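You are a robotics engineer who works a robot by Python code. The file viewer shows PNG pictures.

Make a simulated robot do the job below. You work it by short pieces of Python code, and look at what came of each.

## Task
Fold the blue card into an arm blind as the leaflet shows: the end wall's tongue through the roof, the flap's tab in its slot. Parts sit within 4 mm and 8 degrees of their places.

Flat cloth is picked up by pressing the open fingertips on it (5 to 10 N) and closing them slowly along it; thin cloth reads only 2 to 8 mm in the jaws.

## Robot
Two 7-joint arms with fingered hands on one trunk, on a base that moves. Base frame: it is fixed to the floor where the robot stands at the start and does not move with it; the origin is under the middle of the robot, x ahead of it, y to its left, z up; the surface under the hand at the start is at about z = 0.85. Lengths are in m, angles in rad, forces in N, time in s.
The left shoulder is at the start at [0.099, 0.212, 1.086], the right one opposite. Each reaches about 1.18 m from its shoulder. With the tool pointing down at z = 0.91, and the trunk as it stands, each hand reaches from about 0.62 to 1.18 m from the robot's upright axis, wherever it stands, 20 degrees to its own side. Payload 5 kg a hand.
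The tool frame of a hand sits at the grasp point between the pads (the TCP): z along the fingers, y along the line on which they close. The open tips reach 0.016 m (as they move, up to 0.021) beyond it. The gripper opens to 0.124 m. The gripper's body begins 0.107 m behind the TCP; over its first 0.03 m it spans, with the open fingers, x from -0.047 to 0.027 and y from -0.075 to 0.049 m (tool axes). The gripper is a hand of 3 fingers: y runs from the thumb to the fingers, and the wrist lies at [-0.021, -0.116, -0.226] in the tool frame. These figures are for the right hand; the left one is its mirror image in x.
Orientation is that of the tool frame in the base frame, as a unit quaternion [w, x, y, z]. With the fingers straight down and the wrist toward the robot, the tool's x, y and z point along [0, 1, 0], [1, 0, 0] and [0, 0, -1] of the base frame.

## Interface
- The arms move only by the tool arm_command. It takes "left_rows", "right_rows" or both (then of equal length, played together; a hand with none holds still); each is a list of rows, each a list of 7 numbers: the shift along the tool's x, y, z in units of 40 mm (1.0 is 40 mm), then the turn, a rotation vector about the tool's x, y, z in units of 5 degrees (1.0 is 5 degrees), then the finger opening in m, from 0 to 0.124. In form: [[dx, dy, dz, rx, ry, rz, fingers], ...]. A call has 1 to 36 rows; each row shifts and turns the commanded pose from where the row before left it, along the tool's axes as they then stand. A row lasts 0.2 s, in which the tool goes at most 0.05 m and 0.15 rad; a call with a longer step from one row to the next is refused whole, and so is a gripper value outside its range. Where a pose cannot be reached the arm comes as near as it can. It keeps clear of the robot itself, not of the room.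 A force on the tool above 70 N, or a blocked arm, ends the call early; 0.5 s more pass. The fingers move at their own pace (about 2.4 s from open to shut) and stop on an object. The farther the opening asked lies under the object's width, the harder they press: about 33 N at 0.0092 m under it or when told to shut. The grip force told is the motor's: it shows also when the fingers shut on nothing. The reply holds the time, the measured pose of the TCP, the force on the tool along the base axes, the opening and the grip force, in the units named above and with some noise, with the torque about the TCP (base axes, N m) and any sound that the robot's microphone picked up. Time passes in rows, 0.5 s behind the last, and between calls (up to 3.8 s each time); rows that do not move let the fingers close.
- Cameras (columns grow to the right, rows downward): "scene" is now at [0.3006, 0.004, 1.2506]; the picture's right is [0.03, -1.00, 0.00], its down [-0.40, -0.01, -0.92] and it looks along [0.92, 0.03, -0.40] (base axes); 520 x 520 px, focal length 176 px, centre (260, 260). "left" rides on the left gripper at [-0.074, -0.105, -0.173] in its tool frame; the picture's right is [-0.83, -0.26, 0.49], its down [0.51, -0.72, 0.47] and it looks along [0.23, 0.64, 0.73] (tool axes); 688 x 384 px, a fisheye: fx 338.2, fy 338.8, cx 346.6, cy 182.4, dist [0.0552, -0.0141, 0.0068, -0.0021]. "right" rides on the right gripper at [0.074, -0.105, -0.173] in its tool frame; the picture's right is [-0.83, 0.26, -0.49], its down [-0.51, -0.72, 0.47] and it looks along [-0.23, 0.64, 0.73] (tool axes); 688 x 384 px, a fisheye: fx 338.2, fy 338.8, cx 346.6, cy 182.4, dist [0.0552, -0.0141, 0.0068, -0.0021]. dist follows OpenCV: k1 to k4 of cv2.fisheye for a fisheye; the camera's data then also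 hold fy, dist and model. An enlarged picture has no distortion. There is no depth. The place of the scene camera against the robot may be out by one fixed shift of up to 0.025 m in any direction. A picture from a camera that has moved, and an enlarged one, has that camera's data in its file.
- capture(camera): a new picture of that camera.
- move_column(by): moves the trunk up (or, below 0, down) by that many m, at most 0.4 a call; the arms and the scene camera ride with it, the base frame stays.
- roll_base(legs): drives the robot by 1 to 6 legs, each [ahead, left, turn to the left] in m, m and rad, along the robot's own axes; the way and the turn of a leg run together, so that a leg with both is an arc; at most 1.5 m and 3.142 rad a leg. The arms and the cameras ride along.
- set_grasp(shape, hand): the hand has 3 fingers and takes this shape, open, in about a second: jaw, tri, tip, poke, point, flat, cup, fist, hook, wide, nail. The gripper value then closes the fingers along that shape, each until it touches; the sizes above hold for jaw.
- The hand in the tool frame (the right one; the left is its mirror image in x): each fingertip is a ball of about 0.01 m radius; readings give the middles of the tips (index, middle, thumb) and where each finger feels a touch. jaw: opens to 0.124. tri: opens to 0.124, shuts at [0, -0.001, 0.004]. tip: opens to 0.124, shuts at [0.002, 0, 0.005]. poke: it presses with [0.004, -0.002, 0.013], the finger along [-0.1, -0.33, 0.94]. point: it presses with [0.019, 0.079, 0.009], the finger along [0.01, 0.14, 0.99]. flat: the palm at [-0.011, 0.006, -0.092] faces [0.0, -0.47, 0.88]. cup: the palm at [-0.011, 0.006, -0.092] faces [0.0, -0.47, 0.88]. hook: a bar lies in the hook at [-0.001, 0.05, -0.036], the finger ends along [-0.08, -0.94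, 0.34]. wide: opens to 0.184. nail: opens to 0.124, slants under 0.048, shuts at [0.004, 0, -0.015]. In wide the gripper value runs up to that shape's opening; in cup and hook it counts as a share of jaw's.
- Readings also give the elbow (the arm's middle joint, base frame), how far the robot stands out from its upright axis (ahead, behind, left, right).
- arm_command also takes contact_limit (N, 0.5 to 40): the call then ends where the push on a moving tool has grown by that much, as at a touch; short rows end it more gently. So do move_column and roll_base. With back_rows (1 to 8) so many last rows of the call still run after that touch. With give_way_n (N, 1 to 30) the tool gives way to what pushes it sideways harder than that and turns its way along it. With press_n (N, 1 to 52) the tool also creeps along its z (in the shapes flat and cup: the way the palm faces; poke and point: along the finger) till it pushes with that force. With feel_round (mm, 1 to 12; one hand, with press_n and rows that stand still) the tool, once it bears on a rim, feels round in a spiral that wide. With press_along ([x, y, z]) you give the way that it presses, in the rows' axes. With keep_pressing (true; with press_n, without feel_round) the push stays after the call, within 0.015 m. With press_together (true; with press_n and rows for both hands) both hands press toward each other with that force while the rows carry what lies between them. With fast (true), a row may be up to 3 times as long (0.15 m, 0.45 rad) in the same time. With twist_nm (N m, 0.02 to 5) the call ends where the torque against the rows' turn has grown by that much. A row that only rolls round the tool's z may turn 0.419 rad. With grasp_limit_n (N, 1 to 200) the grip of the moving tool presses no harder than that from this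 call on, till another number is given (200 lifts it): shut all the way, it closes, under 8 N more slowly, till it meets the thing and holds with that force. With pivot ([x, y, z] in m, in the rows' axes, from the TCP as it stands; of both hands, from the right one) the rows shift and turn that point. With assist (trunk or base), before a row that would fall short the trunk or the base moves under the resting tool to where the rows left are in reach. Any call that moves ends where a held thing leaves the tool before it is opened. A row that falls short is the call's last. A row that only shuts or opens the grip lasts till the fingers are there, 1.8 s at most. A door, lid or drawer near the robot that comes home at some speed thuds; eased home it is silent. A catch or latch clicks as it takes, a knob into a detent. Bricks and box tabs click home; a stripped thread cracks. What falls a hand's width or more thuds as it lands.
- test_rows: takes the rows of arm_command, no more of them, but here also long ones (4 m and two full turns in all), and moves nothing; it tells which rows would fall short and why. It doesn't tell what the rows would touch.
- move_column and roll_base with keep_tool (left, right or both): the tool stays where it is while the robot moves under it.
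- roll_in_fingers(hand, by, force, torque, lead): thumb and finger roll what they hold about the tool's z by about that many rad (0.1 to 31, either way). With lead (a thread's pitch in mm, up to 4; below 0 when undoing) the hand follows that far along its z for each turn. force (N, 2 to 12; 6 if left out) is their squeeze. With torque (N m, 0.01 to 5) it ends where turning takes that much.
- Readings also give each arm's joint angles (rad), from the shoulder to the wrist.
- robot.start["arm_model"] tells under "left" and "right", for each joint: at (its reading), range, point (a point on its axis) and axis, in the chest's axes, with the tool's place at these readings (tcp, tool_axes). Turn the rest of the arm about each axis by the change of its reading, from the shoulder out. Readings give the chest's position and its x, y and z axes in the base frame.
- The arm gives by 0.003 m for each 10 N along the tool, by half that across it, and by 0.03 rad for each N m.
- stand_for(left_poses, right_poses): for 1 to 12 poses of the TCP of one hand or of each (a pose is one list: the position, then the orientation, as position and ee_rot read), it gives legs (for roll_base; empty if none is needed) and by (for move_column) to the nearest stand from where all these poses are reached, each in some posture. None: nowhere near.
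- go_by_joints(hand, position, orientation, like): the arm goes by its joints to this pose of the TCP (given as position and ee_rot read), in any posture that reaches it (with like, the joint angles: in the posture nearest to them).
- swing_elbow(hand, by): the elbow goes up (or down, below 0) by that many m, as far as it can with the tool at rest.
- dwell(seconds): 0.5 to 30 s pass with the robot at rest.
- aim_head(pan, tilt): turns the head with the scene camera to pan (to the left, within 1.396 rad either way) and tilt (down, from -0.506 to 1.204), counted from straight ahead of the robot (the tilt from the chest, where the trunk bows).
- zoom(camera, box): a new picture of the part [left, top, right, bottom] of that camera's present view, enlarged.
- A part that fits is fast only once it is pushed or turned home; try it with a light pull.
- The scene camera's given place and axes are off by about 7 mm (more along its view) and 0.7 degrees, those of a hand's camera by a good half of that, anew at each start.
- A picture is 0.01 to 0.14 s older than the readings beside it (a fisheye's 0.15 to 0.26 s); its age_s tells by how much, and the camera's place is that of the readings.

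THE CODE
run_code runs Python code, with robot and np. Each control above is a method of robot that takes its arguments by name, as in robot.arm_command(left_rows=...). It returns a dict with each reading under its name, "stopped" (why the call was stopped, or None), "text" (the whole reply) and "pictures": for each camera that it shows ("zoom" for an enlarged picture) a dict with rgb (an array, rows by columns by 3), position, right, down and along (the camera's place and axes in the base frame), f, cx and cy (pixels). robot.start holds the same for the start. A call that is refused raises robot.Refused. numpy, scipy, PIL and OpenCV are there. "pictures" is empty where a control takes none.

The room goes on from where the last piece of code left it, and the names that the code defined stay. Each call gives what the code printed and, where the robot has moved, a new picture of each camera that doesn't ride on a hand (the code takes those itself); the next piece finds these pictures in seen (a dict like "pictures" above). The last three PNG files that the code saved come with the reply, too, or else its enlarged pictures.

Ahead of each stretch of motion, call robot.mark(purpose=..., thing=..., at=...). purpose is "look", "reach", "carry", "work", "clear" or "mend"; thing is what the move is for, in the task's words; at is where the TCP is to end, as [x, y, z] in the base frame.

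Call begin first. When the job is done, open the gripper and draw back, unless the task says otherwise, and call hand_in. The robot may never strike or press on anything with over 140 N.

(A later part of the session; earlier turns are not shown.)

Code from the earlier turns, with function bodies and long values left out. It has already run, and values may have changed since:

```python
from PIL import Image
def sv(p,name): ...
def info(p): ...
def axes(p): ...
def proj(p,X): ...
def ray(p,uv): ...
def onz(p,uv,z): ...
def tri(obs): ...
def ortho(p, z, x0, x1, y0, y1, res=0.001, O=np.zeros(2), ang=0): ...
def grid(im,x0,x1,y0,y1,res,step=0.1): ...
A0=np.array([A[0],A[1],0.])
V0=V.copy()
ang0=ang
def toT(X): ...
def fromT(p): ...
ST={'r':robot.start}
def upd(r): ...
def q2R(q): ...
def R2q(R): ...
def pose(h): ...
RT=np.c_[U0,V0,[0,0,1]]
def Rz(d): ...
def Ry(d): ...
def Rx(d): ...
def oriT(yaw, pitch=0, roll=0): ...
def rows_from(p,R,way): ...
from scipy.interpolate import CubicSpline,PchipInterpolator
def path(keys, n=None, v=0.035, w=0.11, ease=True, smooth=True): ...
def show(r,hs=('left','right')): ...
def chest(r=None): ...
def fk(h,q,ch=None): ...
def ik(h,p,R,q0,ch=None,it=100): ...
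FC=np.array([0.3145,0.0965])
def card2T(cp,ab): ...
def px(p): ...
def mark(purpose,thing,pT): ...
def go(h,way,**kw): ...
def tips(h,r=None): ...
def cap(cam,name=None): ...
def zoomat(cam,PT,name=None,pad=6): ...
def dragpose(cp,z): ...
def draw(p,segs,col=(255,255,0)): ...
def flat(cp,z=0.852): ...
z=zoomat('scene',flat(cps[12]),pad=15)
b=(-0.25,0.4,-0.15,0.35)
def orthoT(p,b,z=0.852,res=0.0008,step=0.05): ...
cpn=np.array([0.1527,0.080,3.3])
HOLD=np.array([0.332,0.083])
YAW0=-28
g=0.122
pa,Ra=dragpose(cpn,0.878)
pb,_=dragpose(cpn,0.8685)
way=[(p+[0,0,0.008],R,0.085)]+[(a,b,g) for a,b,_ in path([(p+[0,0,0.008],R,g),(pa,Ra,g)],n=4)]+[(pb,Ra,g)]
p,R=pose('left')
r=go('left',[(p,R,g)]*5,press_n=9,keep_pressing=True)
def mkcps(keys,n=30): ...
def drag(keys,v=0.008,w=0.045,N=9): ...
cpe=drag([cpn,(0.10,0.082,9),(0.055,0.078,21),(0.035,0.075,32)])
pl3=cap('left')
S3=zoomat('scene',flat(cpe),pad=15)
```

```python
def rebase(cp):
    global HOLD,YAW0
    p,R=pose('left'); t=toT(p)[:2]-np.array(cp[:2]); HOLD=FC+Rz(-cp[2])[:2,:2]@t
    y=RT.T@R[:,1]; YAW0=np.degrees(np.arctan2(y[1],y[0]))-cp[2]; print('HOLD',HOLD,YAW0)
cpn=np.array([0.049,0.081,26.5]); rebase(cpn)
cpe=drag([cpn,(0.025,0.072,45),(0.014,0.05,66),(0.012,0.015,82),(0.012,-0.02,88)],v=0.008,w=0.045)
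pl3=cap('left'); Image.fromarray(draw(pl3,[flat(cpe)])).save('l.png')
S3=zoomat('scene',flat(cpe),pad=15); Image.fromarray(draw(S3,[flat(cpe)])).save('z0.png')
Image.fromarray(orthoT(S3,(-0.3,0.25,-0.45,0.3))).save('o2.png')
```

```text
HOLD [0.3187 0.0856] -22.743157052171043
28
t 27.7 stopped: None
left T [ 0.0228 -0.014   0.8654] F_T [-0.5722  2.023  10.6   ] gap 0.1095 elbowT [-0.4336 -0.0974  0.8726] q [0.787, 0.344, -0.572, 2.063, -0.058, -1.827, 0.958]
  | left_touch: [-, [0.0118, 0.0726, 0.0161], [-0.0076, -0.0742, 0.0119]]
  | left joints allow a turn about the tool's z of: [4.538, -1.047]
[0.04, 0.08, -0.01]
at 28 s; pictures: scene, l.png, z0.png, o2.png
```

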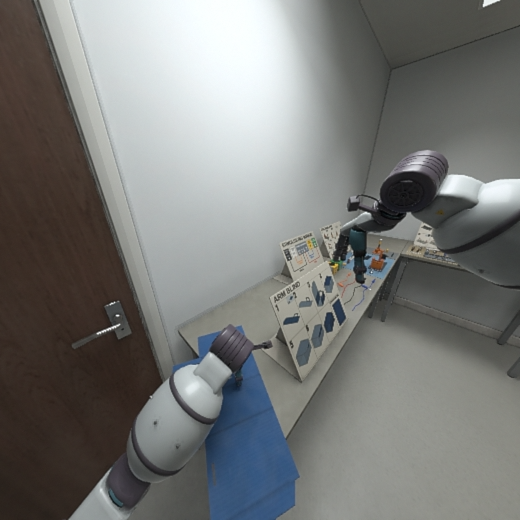

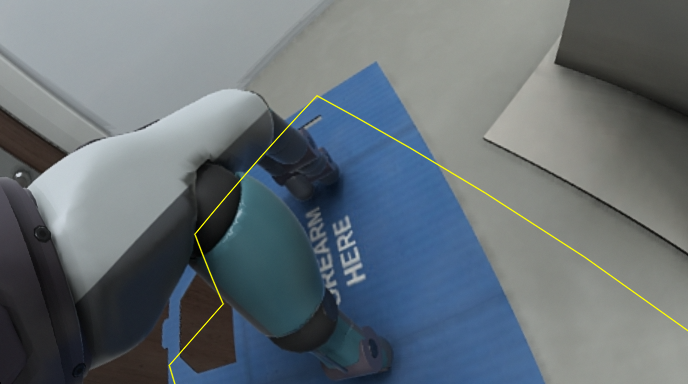

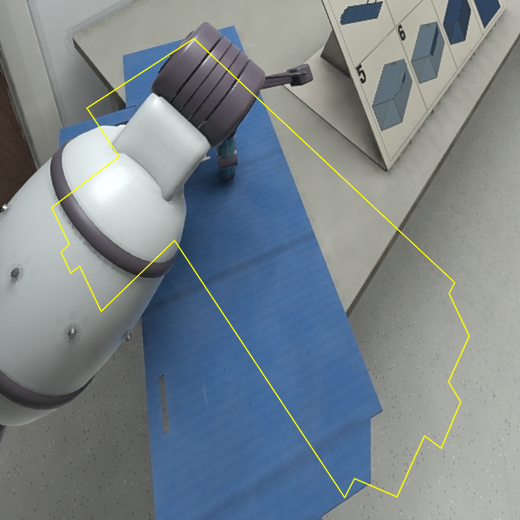

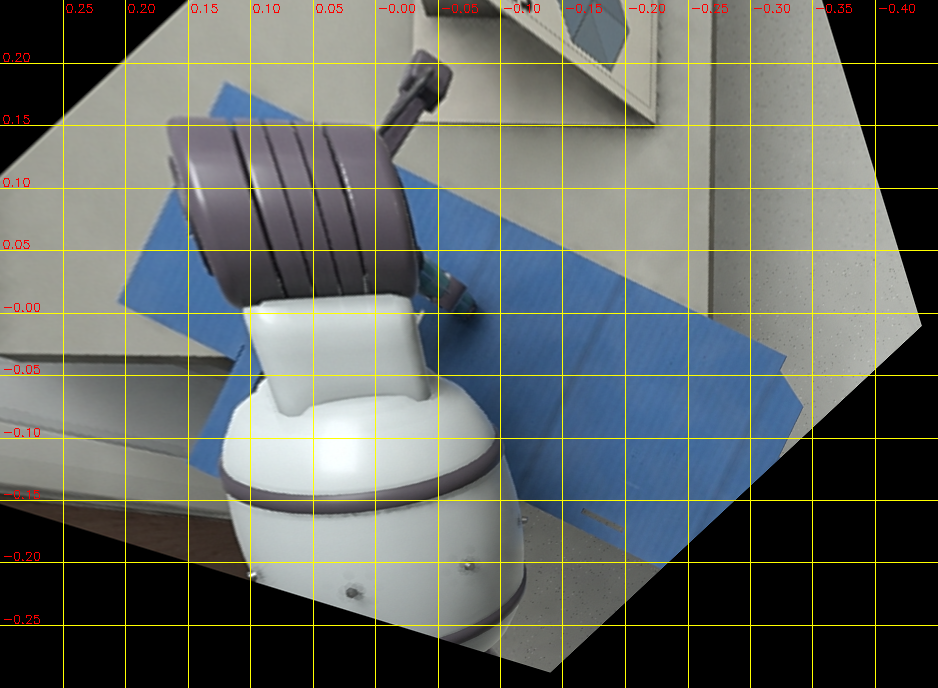

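```python
cpn=np.array([0.017,0.005,63.5])
p,R=pose('left')
HOLD=np.array([0.318,0.083]); YAW0=-42
pa,Ra=dragpose(cpn,0.875); pb,_=dragpose(cpn,0.8665)
mark('mend','blue card',toT(pb))
p0=np.r_[p[:2],0.875]
way=[(p0,R,g)]+path([(p0,R,g),(pa,Ra,g)],w=0.135)+[(pb,Ra,g)]
r=go('left',way)
p,R=pose('left')
r=go('left',[(p,R,g)]*4,press_n=9,keep_pressing=True)
pl3=cap('left'); Image.fromarray(draw(pl3,[flat(cpn)])).save('l.png')
```

```text
t 30.4 stopped: None
left T [ 0.0307 -0.001   0.8662] F_T [1.1859 0.7704 6.    ] gap 0.1214 elbowT [-0.4983 -0.0294  0.9178] q [0.817, 0.557, -0.536, 2.035, 0.496, -1.407, 0.387]
  | left_touch: [-, [0.01, 0.075, 0.0149], [-0.0001, -0.0716, 0.0113]]
  | left joints allow a turn about the tool's z of: [3.665, -1.92]
t 31.6 stopped: None
left T [0.0299 0.0001 0.865 ] F_T [-0.0459  1.4205  8.5   ] gap 0.1221 elbowT [-0.4976 -0.0331  0.9182] q [0.817, 0.555, -0.536, 2.035, 0.492, -1.407, 0.391]
  | left_mean force: [0.45, -0.01, 9.24]
  | left_touch: [-, [0.012, 0.0743, 0.0149], [0.0002, -0.0721, 0.011]]
  | right_mean force: [0.22, 0.23, -0.12]
  | left joints allow a turn about the tool's z of: [3.665, -1.92]
at 32 s; pictures: scene, l.png
```

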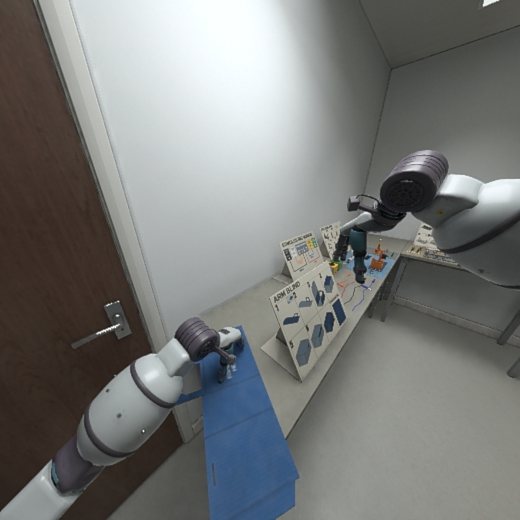

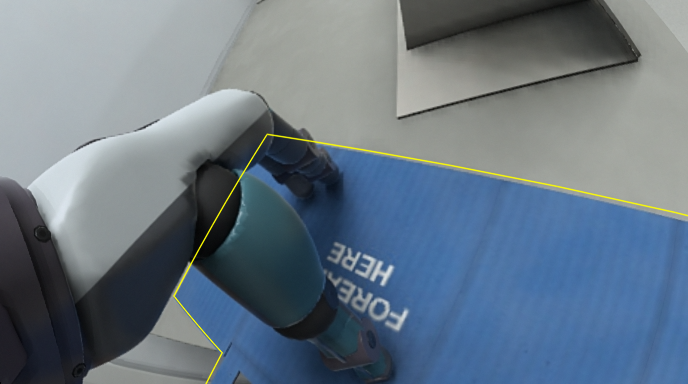

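```python
cpe=drag([cpn,(0.014,0.0,78),(0.011,-0.012,94)],v=0.008,w=0.04)
pl3=cap('left'); Image.fromarray(draw(pl3,[flat(cpe)])).save('l.png')
S3=zoomat('scene',flat(cpe),pad=25)
Image.fromarray(orthoT(S3,(-0.3,0.25,-0.45,0.3))).save('o2.png')
Image.fromarray(orthoT(pl3,(-0.3,0.25,-0.45,0.3))).save('o1.png')
```

```text
15
t 35.2 stopped: None
left T [ 0.0256 -0.0075  0.8666] F_T [ 0.1221 -0.2917 10.3   ] gap 0.1101 elbowT [-0.4628 -0.0791  0.8844] q [0.78, 0.414, -0.543, 2.077, 0.103, -1.679, 0.791]
  | left_touch: [-, [0.0142, 0.071, 0.0156], [-0.0047, -0.0738, 0.0113]]
  | left joints allow a turn about the tool's z of: [4.363, -1.396]
[0.11, -0.13, -0.29]
at 35 s; pictures: scene, l.png, o2.png, o1.png
```

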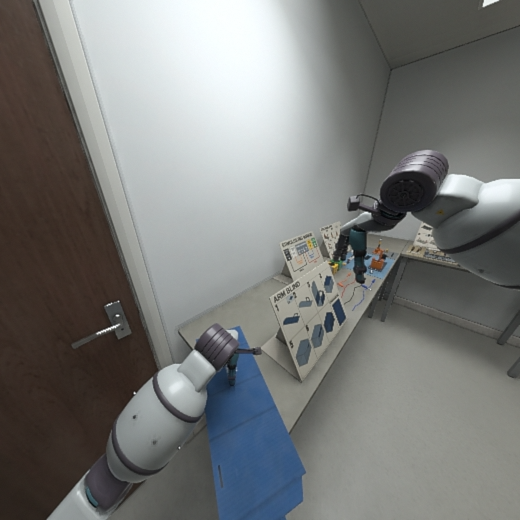

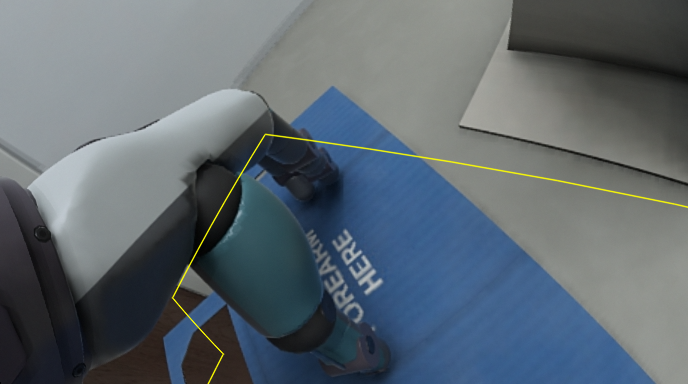

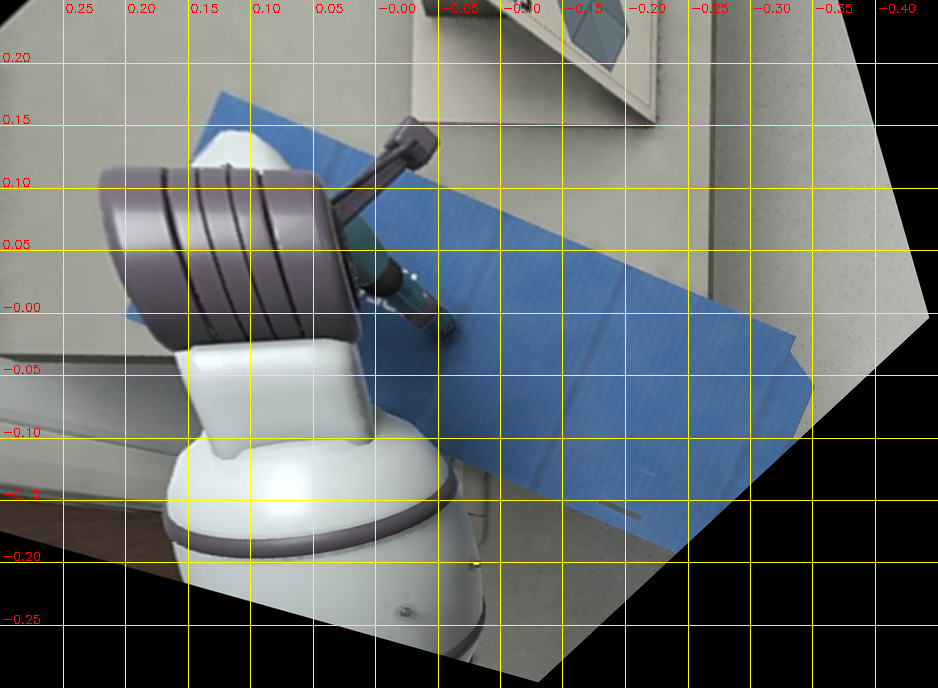

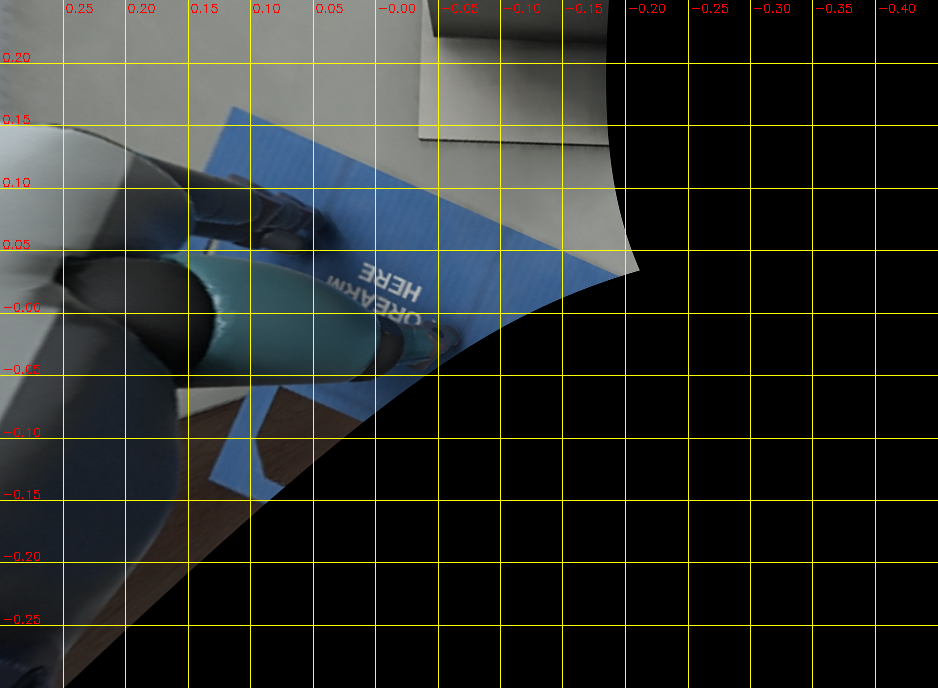

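```python
mark('reach','blue card',[-0.19,-0.2,0.84])
r=robot.set_grasp(shape='poke',hand='right'); show(r,('right',)); print(r['right_fingertips'])
pr=cap('right','r.png')
pt=toT(pose('right')[0])
S4=zoomat('scene',[pt+[0,0,-0.03],pt+[0,0,0.25],pt+[-0.12,-0.12,0.25],pt+[0.08,0.08,0],pt+[0.08,-0.08,0]],'z0.png')
```

```text
t 37.0 stopped: None
right T [ 0.2907 -0.2514  1.231 ] F_T [ 0.3099 -0.6588  0.3   ] gap 0.0001 elbowT [ 0.2611 -0.7295  1.242 ] q [1.77, 0.923, -0.922, 1.991, -2.032, 1.688, -2.264]
  | left_touch: [-, [0.0138, 0.0724, 0.0164], [-0.0057, -0.0742, 0.013]]
[[0.0034, 0.0059, 0.0052], [-0.0136, -0.0039, -0.051], [0.0152, 0.0, -0.0449]]
at 37 s; pictures: scene, r.png, z0.png
```

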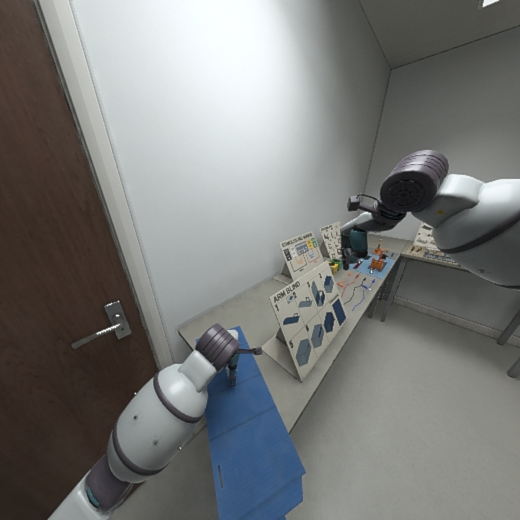

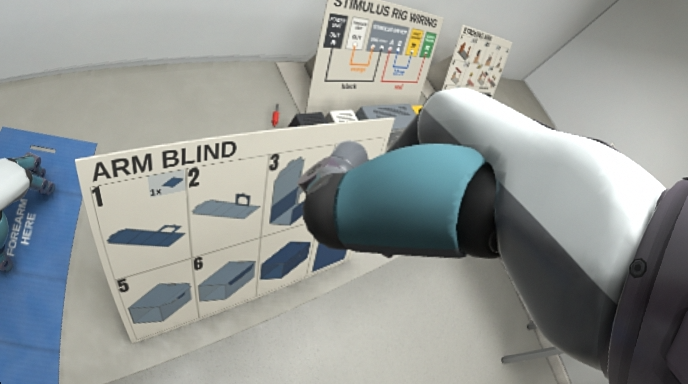

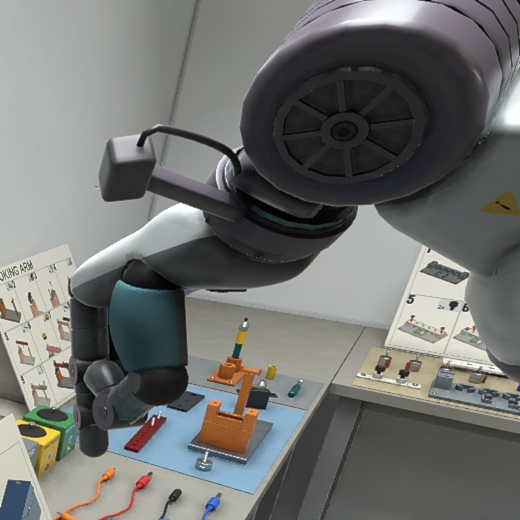

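```python
TIP={'right':np.array([0.0034,0.0059,0.0052]),'left':np.array([-0.0034,0.0059,0.0052])}
def tp(h,tipT,R): return fromT(np.array(tipT,float))-R@TIP[h],R
PL=[((-0.17,0.03,0.834),(10,70)),((-0.02,0.03,0.93),(10,45)),((-0.068,0.155,0.834),(-10,70)),((-0.06,0.082,0.935),(-20,60)),((0,0.02,0.862),(-10,15)),((-0.085,0.0,0.945),(-10,65)),((0.012,0.11,0.965),(-35,50)),((0.012,0.095,0.94),(-35,70))]
PR=[((-0.19,-0.2,0.84),(45,10)),((0.06,0,0.862),(70,0)),((-0.068,-0.29,0.834),(45,70)),((-0.03,-0.085,1.03),(60,60)),((-0.02,0,0.967),(65,30))]
c0,C0=chest()
def chest_at(ru,rv,h):
    o=fromT(np.array([ru,rv,0.])); Rb=RT@Rz(h); return o+Rb@(c0-[0.002,0.0022,0]),Rb@C0
for S in [(-0.72,-0.5,33),(-0.8,-0.45,28),(-0.78,-0.52,33),(-0.82,-0.40,25)]:
    ch=chest_at(*S); print('stand',S,'L shoulder',toT(fk('left',np.zeros(7),ch)[2][1]))
    for h,PP in(('left',PL),('right',PR)):
        q=ST['r'][h+'_joint angles']
        for t,o in PP:
            p,R=tp(h,t,oriT(*o)); q,e,pts=ik(h,p,R,q,ch,it=300)
            print('  ',h,round(e,3),np.round(q,2),'el',np.round(toT(pts[3]),2),'wr',np.round(toT(pts[5]),2),'d',np.linalg.norm(pts[5]-pts[1]).round(2))
```

```text
stand (-0.72, -0.5, 33) L shoulder [-0.7855 -0.2943  1.2851]
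   left 0.0 [ 0.37  0.22 -0.09  1.66 -0.6   0.39  0.87] el [-0.82 -0.2   0.82] wr [-0.43  0.01  0.8 ] d 0.68
   left 0.0 [ 1.09  0.66 -0.94  1.7  -0.15 -0.45  1.08] el [-0.71  0.08  0.99] wr [-0.27  0.01  1.01] d 0.66
   left 0.0 [ 0.93  0.44 -0.45  0.95 -0.34  0.84  0.96] el [-0.68  0.    0.92] wr [-0.32  0.22  0.8 ] d 0.85
   left 0.0 [ 1.03  0.65 -0.7   1.32 -0.45  0.59  1.33] el [-0.72  0.07  0.98] wr [-0.3   0.19  0.94] d 0.77
   left 0.0 [ 2.1   0.47 -2.35  1.39 -0.39 -0.01  2.27] el [-0.52  0.11  1.32] wr [-0.17  0.08  1.05] d 0.75
   left 0.0 [ 0.66  0.38 -0.27  1.65 -1.13  0.45  1.67] el [-0.75 -0.07  0.86] wr [-0.34  0.07  0.93] d 0.68
   left 0.0 [ 1.3   0.37 -0.47  0.83 -1.06  1.13  1.65] el [-0.56  0.04  1.03] wr [-0.18  0.28  1.02] d 0.87
   left 0.0 [ 1.26  0.24 -0.28  0.57 -0.84  1.31  1.31] el [-0.53 -0.    1.01] wr [-0.19  0.26  0.9 ] d 0.9
   right 0.003 [ 1.99  0.63 -2.21  2.2  -2.86  1.15 -1.26] el [-0.08 -0.65  1.27] wr [-0.28 -0.33  1.05] d 0.48
   right 0.0 [ 2.02  0.31 -2.16  1.12 -1.34  0.44 -3.  ] el [-0.1  -0.49  1.29] wr [ 0.04 -0.12  1.09] d 0.82
   right 0.039 [ 0.18  0.4  -0.17  1.85 -2.86 -0.31 -3.  ] el [-0.51 -0.83  0.84] wr [-0.21 -0.51  0.8 ] d 0.61
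   right 0.0 [ 0.71  0.33 -0.39  1.93 -2.84  0.37 -2.99] el [-0.33 -0.68  0.86] wr [-0.14 -0.32  1.04] d 0.58
   right 0.0 [ 1.04  0.31 -0.59  1.7  -2.65  0.88 -3.  ] el [-0.24 -0.59  0.93] wr [-0.09 -0.21  1.11] d 0.66
stand (-0.8, -0.45, 28) L shoulder [-0.8473 -0.2393  1.2851]
   left 0.0 [ 0.41  0.06 -0.01  1.62 -0.81  0.38  0.93] el [-0.82 -0.19  0.81] wr [-0.43  0.01  0.8 ] d 0.69
   left 0.0 [ 1.12  0.58 -0.93  1.62 -0.2  -0.51  1.11] el [-0.7   0.11  0.99] wr [-0.27  0.01  1.01] d 0.69
   left 0.0 [ 0.92  0.35 -0.31  0.93 -0.47  0.79  0.97] el [-0.69  0.02  0.91] wr [-0.32  0.22  0.8 ] d 0.86
   left 0.0 [ 1.01  0.57 -0.62  1.29 -0.59  0.53  1.39] el [-0.73  0.1   0.96] wr [-0.3   0.19  0.94] d 0.78
   left 0.0 [ 2.1   0.39 -2.39  1.28 -0.3  -0.02  2.31] el [-0.52  0.11  1.32] wr [-0.17  0.08  1.05] d 0.78
   left 0.0 [ 1.34  0.81 -1.44  1.6  -1.69 -0.54  2.82] el [-0.74  0.18  1.08] wr [-0.34  0.07  0.93] d 0.69
   left 0.169 [ 1.98  0.77 -2.1   1.38 -1.55 -0.43  3.  ] el [-0.69  0.21  1.24] wr [-0.28  0.2   1.06] d 0.76
   left 0.196 [ 1.94  0.69 -2.27  1.27 -1.54 -0.95  3.  ] el [-0.66  0.2   1.22] wr [-0.29  0.21  0.97] d 0.78
   right 0.0 [ 1.2   0.81 -1.24  2.11 -2.82  1.13 -2.09] el [-0.26 -0.77  1.05] wr [-0.29 -0.33  1.05] d 0.52
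   right 0.042 [ 1.83  0.35 -1.76  1.04 -1.72  0.62 -3.  ] el [-0.18 -0.5   1.25] wr [ 0.01 -0.14  1.1 ] d 0.84
   right 0.006 [ 0.31  0.44 -0.22  1.73 -2.86 -0.33 -3.  ] el [-0.56 -0.79  0.85] wr [-0.23 -0.49  0.8 ] d 0.65
   right 0.0 [ 0.88  0.5  -0.55  1.78 -2.72  0.23 -2.88] el [-0.35 -0.69  0.92] wr [-0.14 -0.32  1.04] d 0.64
   right 0.0 [ 1.28  0.47 -0.9   1.54 -2.41  0.65 -2.92] el [-0.25 -0.62  1.02] wr [-0.09 -0.21  1.11] d 0.71
stand (-0.78, -0.52, 33) L shoulder [-0.8455 -0.3143  1.2851]
   left 0.0 [ 0.51  0.2  -0.13  1.52 -0.57  0.39  0.83] el [-0.82 -0.19  0.82] wr [-0.43  0.01  0.8 ] d 0.72
   left 0.0 [ 1.2   0.58 -1.    1.52 -0.13 -0.38  1.09] el [-0.71  0.05  1.01] wr [-0.27  0.01  1.01] d 0.72
   left 0.0 [ 1.12  0.34 -0.52  0.63 -0.31  0.95  0.91] el [-0.65 -0.02  0.96] wr [-0.32  0.22  0.8 ] d 0.9
   left 0.0 [ 1.16  0.55 -0.76  1.1  -0.43  0.66  1.3 ] el [-0.71  0.05  1.  ] wr [-0.3   0.19  0.94] d 0.82
   left 0.0 [ 2.    0.4  -2.22  1.14 -0.55  0.14  2.39] el [-0.55  0.07  1.28] wr [-0.17  0.08  1.05] d 0.81
   left 0.0 [ 0.81  0.37 -0.36  1.48 -0.99  0.44  1.55] el [-0.76 -0.07  0.88] wr [-0.34  0.07  0.93] d 0.73
   left 0.004 [ 1.59  0.2  -0.55  0.22 -0.97  1.26  1.38] el [-0.49 -0.01  1.16] wr [-0.19  0.27  1.02] d 0.92
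   left 0.032 [ 1.45  0.17 -0.34  0.23 -0.79  1.38  1.19] el [-0.5  -0.03  1.12] wr [-0.21  0.24  0.92] d 0.92
   right 0.0 [ 1.23  0.75 -1.26  2.08 -2.86  1.22 -2.01] el [-0.21 -0.77  1.04] wr [-0.29 -0.33  1.05] d 0.53
   right 0.043 [ 1.83  0.34 -1.75  0.95 -1.69  0.63 -3.  ] el [-0.16 -0.51  1.24] wr [ 0.03 -0.14  1.1 ] d 0.85
   right 0.028 [ 0.31  0.39 -0.19  1.74 -2.86 -0.3  -3.  ] el [-0.52 -0.82  0.84] wr [-0.21 -0.51  0.8 ] d 0.65
   right 0.0 [ 0.83  0.38 -0.44  1.77 -2.79  0.3  -2.96] el [-0.34 -0.69  0.89] wr [-0.14 -0.32  1.04] d 0.64
   right 0.0 [ 1.18  0.36 -0.7   1.51 -2.54  0.75 -2.99] el [-0.25 -0.61  0.98] wr [-0.09 -0.21  1.11] d 0.72
stand (-0.82, -0.4, 25) L shoulder [-0.8562 -0.1872  1.2851]
   left 0.0 [ 0.38 -0.07  0.07  1.65 -1.    0.4   0.99] el [-0.82 -0.2   0.81] wr [-0.43  0.01  0.8 ] d 0.68
   left 0.0 [ 1.08  0.55 -0.89  1.65 -0.25 -0.59  1.1 ] el [-0.69  0.14  0.97] wr [-0.27  0.01  1.01] d 0.68
   left 0.0 [ 0.84  0.31 -0.21  1.04 -0.57  0.72  1.  ] el [-0.71  0.04  0.89] wr [-0.32  0.22  0.8 ] d 0.83
   left 0.0 [ 0.95  0.55 -0.56  1.37 -0.69  0.44  1.45] el [-0.73  0.13  0.95] wr [-0.3   0.19  0.94] d 0.76
   left 0.0 [ 2.13  0.37 -2.44  1.32 -0.08 -0.1   2.15] el [-0.51  0.14  1.33] wr [-0.17  0.08  1.05] d 0.77
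   left 0.0 [ 1.37  0.8  -1.5   1.65 -1.5  -0.61  2.64] el [-0.72  0.23  1.09] wr [-0.34  0.07  0.93] d 0.68
   left 0.179 [ 1.92  0.83 -1.97  1.39 -1.62 -0.35  3.  ] el [-0.67  0.25  1.29] wr [-0.28  0.25  1.07] d 0.75
   left 0.15 [ 1.75  0.71 -1.97  1.3  -1.68 -0.81  3.  ] el [-0.62  0.23  1.22] wr [-0.27  0.2   0.95] d 0.78
   right 0.0 [ 1.19  0.86 -1.21  2.11 -2.77  1.06 -2.17] el [-0.31 -0.77  1.05] wr [-0.29 -0.33  1.05] d 0.52
   right 0.068 [ 1.87  0.38 -1.83  1.07 -1.7   0.58 -3.  ] el [-0.2  -0.5   1.27] wr [ 0.02 -0.15  1.1 ] d 0.83
   right 0.0 [ 0.34  0.5  -0.25  1.69 -2.86 -0.37 -2.95] el [-0.57 -0.77  0.86] wr [-0.23 -0.49  0.8 ] d 0.66
   right 0.0 [ 0.94  0.59 -0.65  1.76 -2.71  0.15 -2.78] el [-0.36 -0.7   0.95] wr [-0.14 -0.32  1.04] d 0.64
   right 0.0 [ 1.42  0.57 -1.12  1.54 -2.31  0.52 -2.85] el [-0.25 -0.62  1.08] wr [-0.09 -0.21  1.11] d 0.71
at 37 s; pictures: none, as the robot has not moved
```

```python
mark('look','floor behind the robot',toT(pose('left')[0]))
r=robot.aim_head(pan=1.39,tilt=0.6); upd(r)
sc=cap('scene')
th=np.linspace(0,2*np.pi,40)
ring=np.c_[-0.72+0.45*np.cos(th),-0.48+0.45*np.sin(th),np.zeros(40)]
print(info(sc))
Image.fromarray(grid(ortho(sc,0.0,-1.8,0.2,-1.4,0.6,res=0.0028,O=A0,ang=ang0),-1.8,0.2,-1.4,0.6,0.0028,0.2)).save('o1.png')
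```

```text
{'position': [0.1358, 0.1136, 1.4426], 'right': [0.9833, -0.1821, 0.0007], 'down': [-0.1024, -0.5557, -0.8251], 'along': [0.1506, 0.8112, -0.565], 'f': 176.3, 'cx': 260.0, 'cy': 260.0, 'age_s': 0.049, 'rgb': (520, 520, 3)}
at 39 s; pictures: scene, o1.png
```

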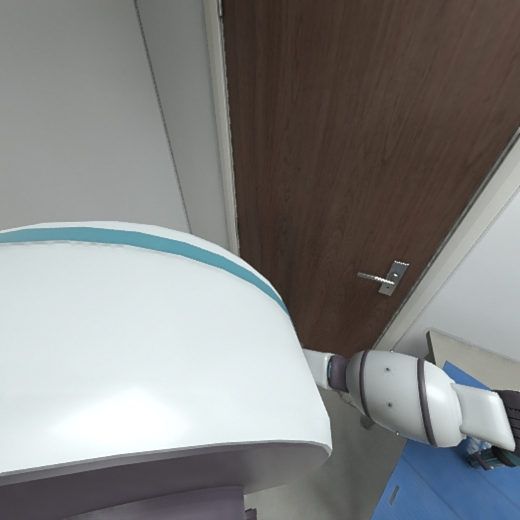

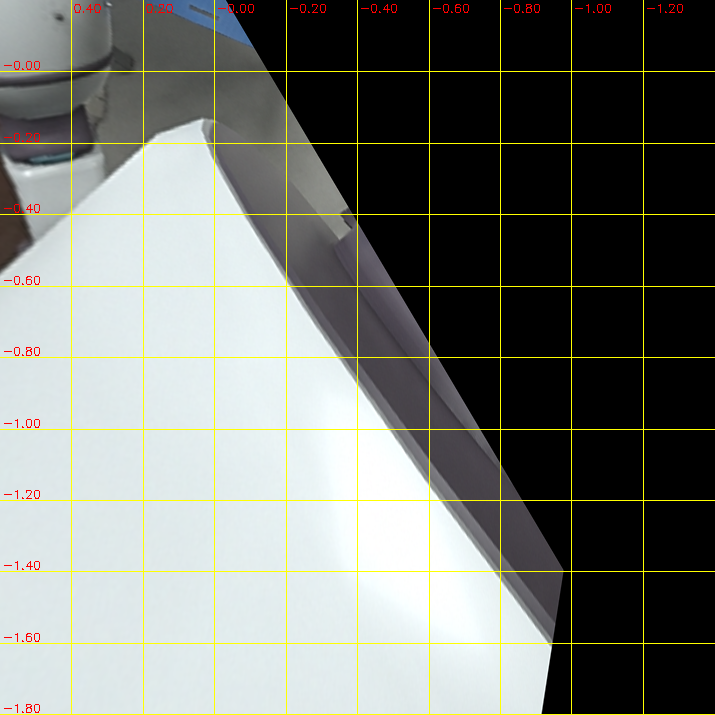

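```python
for uv in [(190,225),(135,0),(238,250),(225,100),(302,345),(386,286),(358,274)]:
    o,d=ray(sc,uv); t=(0.33-toT(o)[1])/(d@V0); print(uv,toT(o+d*t))
print(ST['r']['stands out'])
```

```text
(190, 225) [-1.3081  0.33    0.9822]
(135, 0) [-1.3155  0.33    1.8662]
(238, 250) [-0.9279  0.33    0.9099]
(225, 100) [-0.9315  0.33    1.5638]
(302, 345) [-0.4572  0.33    0.3261]
(386, 286) [-0.205   0.33    0.9686]
(358, 274) [-0.3101  0.33    0.9855]
[0.76, 0.26, 0.474, 0.67]
at 39 s; pictures: none, as the robot has not moved
```

```python
p,R=pose('left')
mark('clear','blue card',toT(p)+[-0.01,0.02,0.07])
pa=fromT(toT(p)+[-0.01,0.02,0.07])
way=path([(p,R,g),(p+[0,0,0.02],R,g),(pa,oriT(35,12),g)],v=0.025)
r=go('left',way)
mark('reach','end wall',[-0.25,0.0,0.93])
r=robot.aim_head(pan=0.0,tilt=0.75); upd(r)
r=robot.roll_base(legs=[[-0.228,0.238,-0.177]]); show(r); print(r['robot x, y, heading'],toT(np.r_[r['robot x, y, heading'][:2],0]))
S3=zoomat('scene',[(-0.25,0.3,0.85),(0.2,0.3,0.85),(0.2,-0.4,0.85),(-0.25,-0.4,0.85)],'z0.png')
Image.fromarray(orthoT(S3,(-0.3,0.25,-0.45,0.3))).save('o2.png')
```

```text
t 40.8 stopped: None
left T [0.016  0.011  0.9327] F_T [0.2164 0.0563 0.5   ] gap 0.1188 elbowT [-0.5078 -0.0424  0.9088] q [0.773, 0.548, -0.469, 2.199, 0.272, -1.475, 0.592]
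  | left joints allow a turn about the tool's z of: [4.189, -1.745]
t 48.0 stopped: stopped in leg 1: the robot was blocked (the scanner: something stands in the base's way); the commanded pose is now the measured one
left T [-0.053   0.0003  0.9322] F_T [ 0.4701 -0.3861  0.6   ] gap 0.1188 elbowT [-0.5783 -0.0263  0.9084] q [0.771, 0.548, -0.469, 2.199, 0.271, -1.473, 0.593]
right T [ 0.2078 -0.2747  1.2298] F_T [ 1.166  -0.5748 -0.9   ] gap 0.0001 elbowT [ 0.1526 -0.7511  1.2447] q [1.77, 0.922, -0.922, 1.991, -2.032, 1.689, -2.264]
  | stops so far: 1
  | stopped in leg 1: the robot was blocked (the scanner: something stands in the base's way); the commanded pose is now the measured one
[-0.0657, 0.0753, -0.052] [-0.4953 -0.5241  0.    ]
at 48 s; pictures: scene, z0.png, o2.png
```

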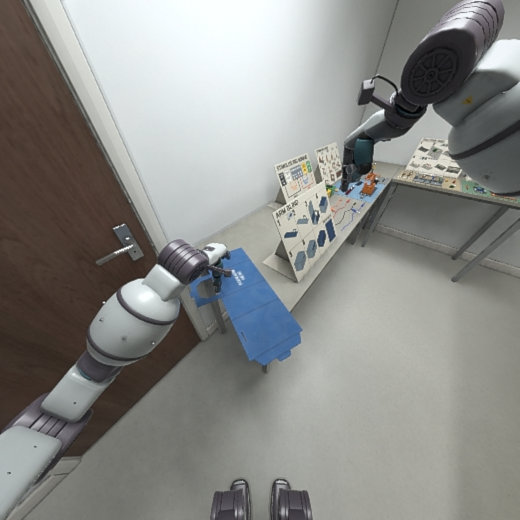

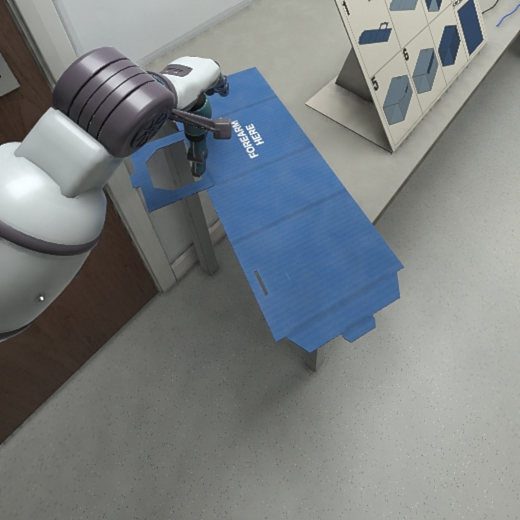

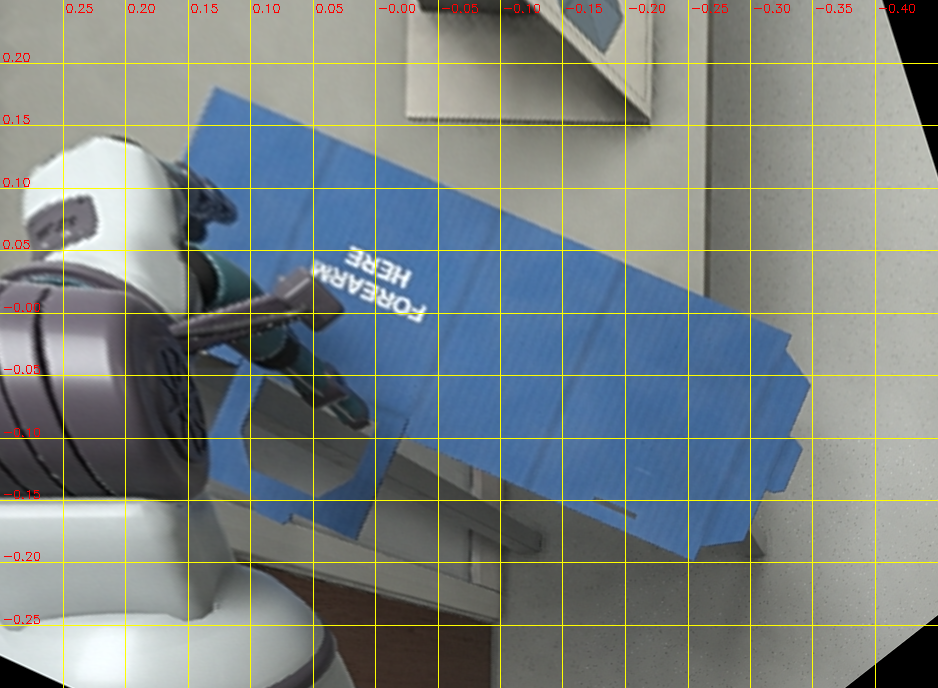

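```python
mark('look','floor behind the robot',toT(pose('left')[0]))
r=robot.aim_head(pan=0.8,tilt=1.2); upd(r)
sc=cap('scene'); print(info(sc))
Image.fromarray(grid(ortho(sc,0.0,-1.8,0.2,-1.4,0.6,res=0.0028,O=A0,ang=ang0),-1.8,0.2,-1.4,0.6,0.0028,0.2)).save('o1.png')
print(robot.stand_for(left_poses=[[*map(float,tp('left',(-0.17,0.0,0.834),oriT(10,70))[0]),*R2q(oriT(10,70))]])['text'])
```

```text
{'position': [0.0996, 0.1139, 1.3857], 'right': [0.6794, -0.7337, 0.0], 'down': [-0.6837, -0.6331, -0.363], 'along': [0.2663, 0.2466, -0.9318], 'f': 176.3, 'cx': 260.0, 'cy': 260.0, 'age_s': 0.045, 'rgb': (520, 520, 3)}
legs: []
by: 0.0
at 49 s; pictures: scene, o1.png
```

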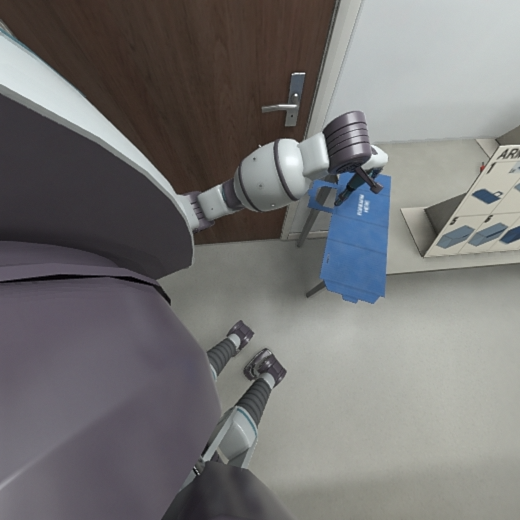

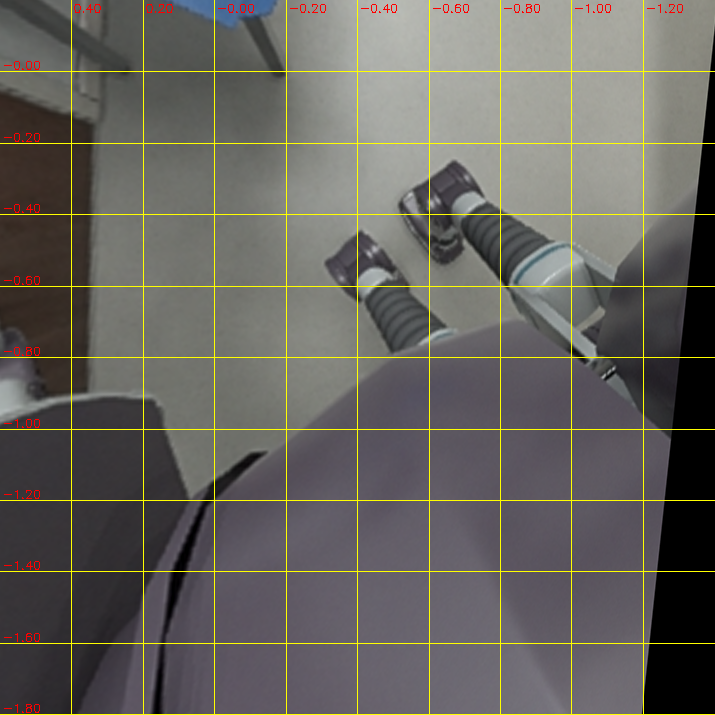

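```python
r=robot.aim_head(pan=-1.39,tilt=0.8); upd(r)
sc=cap('scene'); print(info(sc))
Image.fromarray(grid(ortho(sc,0.0,-1.8,0.6,-2.2,0.2,res=0.0033,O=A0,ang=ang0),-1.8,0.6,-2.2,0.2,0.0033,0.2)).save('o1.png')
```

```text
{'position': [0.0628, -0.0353, 1.4206], 'right': [-0.992, -0.1261, 0.0], 'down': [-0.0903, 0.7107, -0.6976], 'along': [0.088, -0.6921, -0.7165], 'f': 176.3, 'cx': 260.0, 'cy': 260.0, 'age_s': 0.039, 'rgb': (520, 520, 3)}
at 52 s; pictures: scene, o1.png
```

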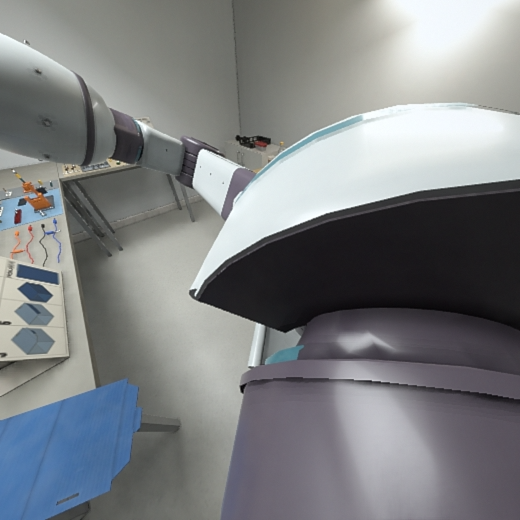

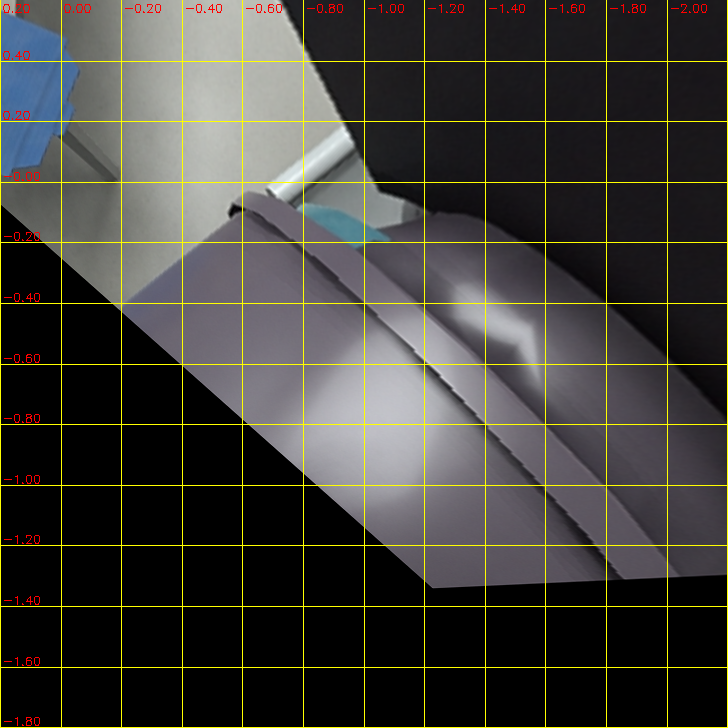

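```python
mark('look','blue card',toT(pose('left')[0]))
r=robot.aim_head(pan=0.1,tilt=0.9); upd(r)
def evalseq(h,PP,q=None,ch=None):
    q=ST['r'][h+'_joint angles'] if q is None else q
    last=None
    for t,o in PP:
        p,R=tp(h,t,oriT(*o))
        if last is not None:
            for pp,RR,_ in path([(*last,0),(p,R,0)],v=0.03,w=0.15,ease=False): q,e,pts=ik(h,pp,RR,q,ch,it=30)
        q,e,pts=ik(h,p,R,q,ch,it=200); last=(p,R)
        ax=np.array(ST['r']['robot x, y, heading'][:2])
        print('  ',h,t,o,round(e,3),np.round(q,2),'el',np.round(toT(pts[3]),2),'wr',np.round(toT(pts[5]),2),'d',np.linalg.norm(pts[5]-pts[1]).round(2),'axis el/wr',np.linalg.norm(pts[3][:2]-ax).round(2),np.linalg.norm(pts[5][:2]-ax).round(2))
    return q
print('shoulders',toT(fk('left',np.zeros(7))[2][1]),toT(fk('right',np.zeros(7))[2][1]))
PL=[((-0.11,0.15,0.84),(-20,40,0)),((-0.15,0.07,0.84),(0,45,0)),((-0.17,0.01,0.834),(0,65,0)),((-0.02,0.01,0.93),(0,45,0)),((-0.068,0.135,0.834),(-10,65,0)),((-0.06,0.062,0.935),(-20,60,-30)),((-0.085,-0.02,0.945),(-10,65,-60)),((0.012,0.09,0.965),(-60,55,-80)),((0.012,0.075,0.94),(-60,80,-90))]
evalseq('left',PL)
PR=[((0.07,-0.005,0.862),(55,10,0)),((-0.068,-0.31,0.834),(45,55,0)),((-0.03,-0.105,1.03),(60,60,0)),((-0.02,-0.02,0.967),(65,30,0))]
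evalseq('right',PR,q=[1.2,0.7,-0.8,1.6,1.0,-1.3,0.6])
evalseq('right',PR)
PR=[((0.07,-0.005,0.862),(55,10,0)),((-0.02,-0.325,0.834),(90,55,0)),((-0.02,-0.105,1.03),(90,60,0)),((-0.02,-0.02,0.967),(80,30,0))]
evalseq('right',PR,q=[1.2,0.7,-0.8,1.6,1.0,-1.3,0.6])
```

```text
shoulders [-0.5777 -0.3223  1.2838] [-0.3166 -0.6556  1.2838]
   left (-0.11, 0.15, 0.84) (-20, 40, 0) 0.0 [ 0.64  0.83 -0.3   1.52  2.14 -0.87 -1.4 ] el [-0.7   0.02  0.97] wr [-0.33  0.26  0.94] d 0.72 axis el/wr 0.58 0.8
   left (-0.15, 0.07, 0.84) (0, 45, 0) 0.0 [ 0.23  0.87 -0.18  1.93  2.06 -0.29 -1.3 ] el [-0.81 -0.05  0.97] wr [-0.4   0.09  0.92] d 0.58 axis el/wr 0.57 0.63
   left (-0.17, 0.01, 0.834) (0, 65, 0) 0.0 [ 0.08  0.36  0.13  1.88  2.27 -0.69 -1.81] el [-0.77 -0.25  0.85] wr [-0.43  0.03  0.82] d 0.6 axis el/wr 0.39 0.56
   left (-0.02, 0.01, 0.93) (0, 45, 0) 0.0 [ 1.14  1.1  -1.22  2.03  2.43  0.25 -1.32] el [-0.69  0.11  1.11] wr [-0.27  0.03  1.01] d 0.55 axis el/wr 0.66 0.6
   left (-0.068, 0.135, 0.834) (-10, 65, 0) 0.0 [ 0.52  0.47 -0.02  1.41  2.33 -0.92 -1.77] el [-0.64 -0.1   0.87] wr [-0.32  0.2   0.82] d 0.75 axis el/wr 0.45 0.75
   left (-0.06, 0.062, 0.935) (-20, 60, -30) 0.0 [ 0.46  0.78 -0.27  1.86  2.26 -0.32 -1.02] el [-0.74 -0.03  0.94] wr [-0.32  0.11  0.95] d 0.61 axis el/wr 0.55 0.66
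   left (-0.085, -0.02, 0.945) (-10, 65, -60) 0.0 [ 0.4   0.92 -0.57  2.23  2.49  0.56 -0.84] el [-0.78 -0.01  0.98] wr [-0.34 -0.07  0.97] d 0.47 axis el/wr 0.58 0.48
   left (0.012, 0.09, 0.965) (-60, 55, -80) 0.0 [ 1.74  1.02 -1.73  1.58  2.86 -0.4  -0.52] el [-0.61  0.15  1.22] wr [-0.2   0.22  1.06] d 0.7 axis el/wr 0.68 0.8
   left (0.012, 0.075, 0.94) (-60, 80, -90) 0.0 [ 1.2   0.94 -1.14  1.48  2.86 -0.57 -0.35] el [-0.62  0.11  1.08] wr [-0.21  0.21  0.96] d 0.73 axis el/wr 0.65 0.79
   right (0.07, -0.005, 0.862) (55, 10, 0) 0.0 [ 1.19  0.42 -1.04  1.79  0.32 -1.23  0.82] el [ 0.05 -0.58  0.98] wr [-0.   -0.15  1.07] d 0.63 axis el/wr 0.55 0.62
   right (-0.068, -0.31, 0.834) (45, 55, 0) 0.0 [ 0.34  0.86 -1.1   2.28 -1.36 -1.11  1.71] el [-0.11 -0.93  0.95] wr [-0.23 -0.51  0.87] d 0.45 axis el/wr 0.56 0.26
   right (-0.03, -0.105, 1.03) (60, 60, 0) 0.0 [ 0.85  0.66 -1.04  2.32 -0.73 -0.9   1.28] el [-0.   -0.75  0.93] wr [-0.14 -0.34  1.04] d 0.43 axis el/wr 0.54 0.4
   right (-0.02, -0.02, 0.967) (65, 30, 0) 0.0 [ 1.2   0.53 -1.14  2.12  0.07 -1.11  0.97] el [ 0.07 -0.63  1.  ] wr [-0.09 -0.23  1.11] d 0.51 axis el/wr 0.57 0.5
   right (0.07, -0.005, 0.862) (55, 10, 0) 0.0 [ 1.38  0.49 -1.28  1.79 -2.75  1.17 -2.13] el [ 0.09 -0.58  1.05] wr [-0.   -0.15  1.07] d 0.63 axis el/wr 0.59 0.62
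   right (-0.068, -0.31, 0.834) (45, 55, 0) 0.158 [ 2.07  0.08 -2.57  2.39 -2.86  2.01 -0.49] el [ 0.07 -0.38  1.3 ] wr [-0.25 -0.37  1.  ] d 0.4 axis el/wr 0.59 0.28
   right (-0.03, -0.105, 1.03) (60, 60, 0) 0.093 [ 2.5  -0.17 -2.57  2.35 -2.86  1.9  -0.35] el [-0.05 -0.32  1.49] wr [-0.23 -0.29  1.09] d 0.42 axis el/wr 0.49 0.35
   right (-0.02, -0.02, 0.967) (65, 30, 0) 0.05 [ 2.55 -0.02 -2.57  2.1  -2.86  1.03 -0.62] el [-0.01 -0.37  1.52] wr [-0.13 -0.2   1.13] d 0.52 axis el/wr 0.51 0.49
   right (0.07, -0.005, 0.862) (55, 10, 0) 0.0 [ 1.19  0.42 -1.04  1.79  0.32 -1.23  0.82] el [ 0.05 -0.58  0.98] wr [-0.   -0.15  1.07] d 0.63 axis el/wr 0.55 0.62
   right (-0.02, -0.325, 0.834) (90, 55, 0) 0.0 [ 0.08  0.9  -0.34  2.07 -0.27  0.38  0.89] el [-0.14 -0.99  0.98] wr [ 0.   -0.58  0.87] d 0.53 axis el/wr 0.58 0.5
   right (-0.02, -0.105, 1.03) (90, 60, 0) 0.0 [ 0.87  0.81 -0.86  2.16 -0.22 -0.13  1.1 ] el [ 0.03 -0.8   0.98] wr [ 0.   -0.37  1.04] d 0.5 axis el/wr 0.59 0.52
   right (-0.02, -0.02, 0.967) (80, 30, 0) 0.0 [ 1.46  0.68 -1.39  2.07  0.27 -0.75  1.  ] el [ 0.12 -0.66  1.1 ] wr [-0.03 -0.24  1.11] d 0.53 axis el/wr 0.63 0.54
at 54 s; pictures: scene
```

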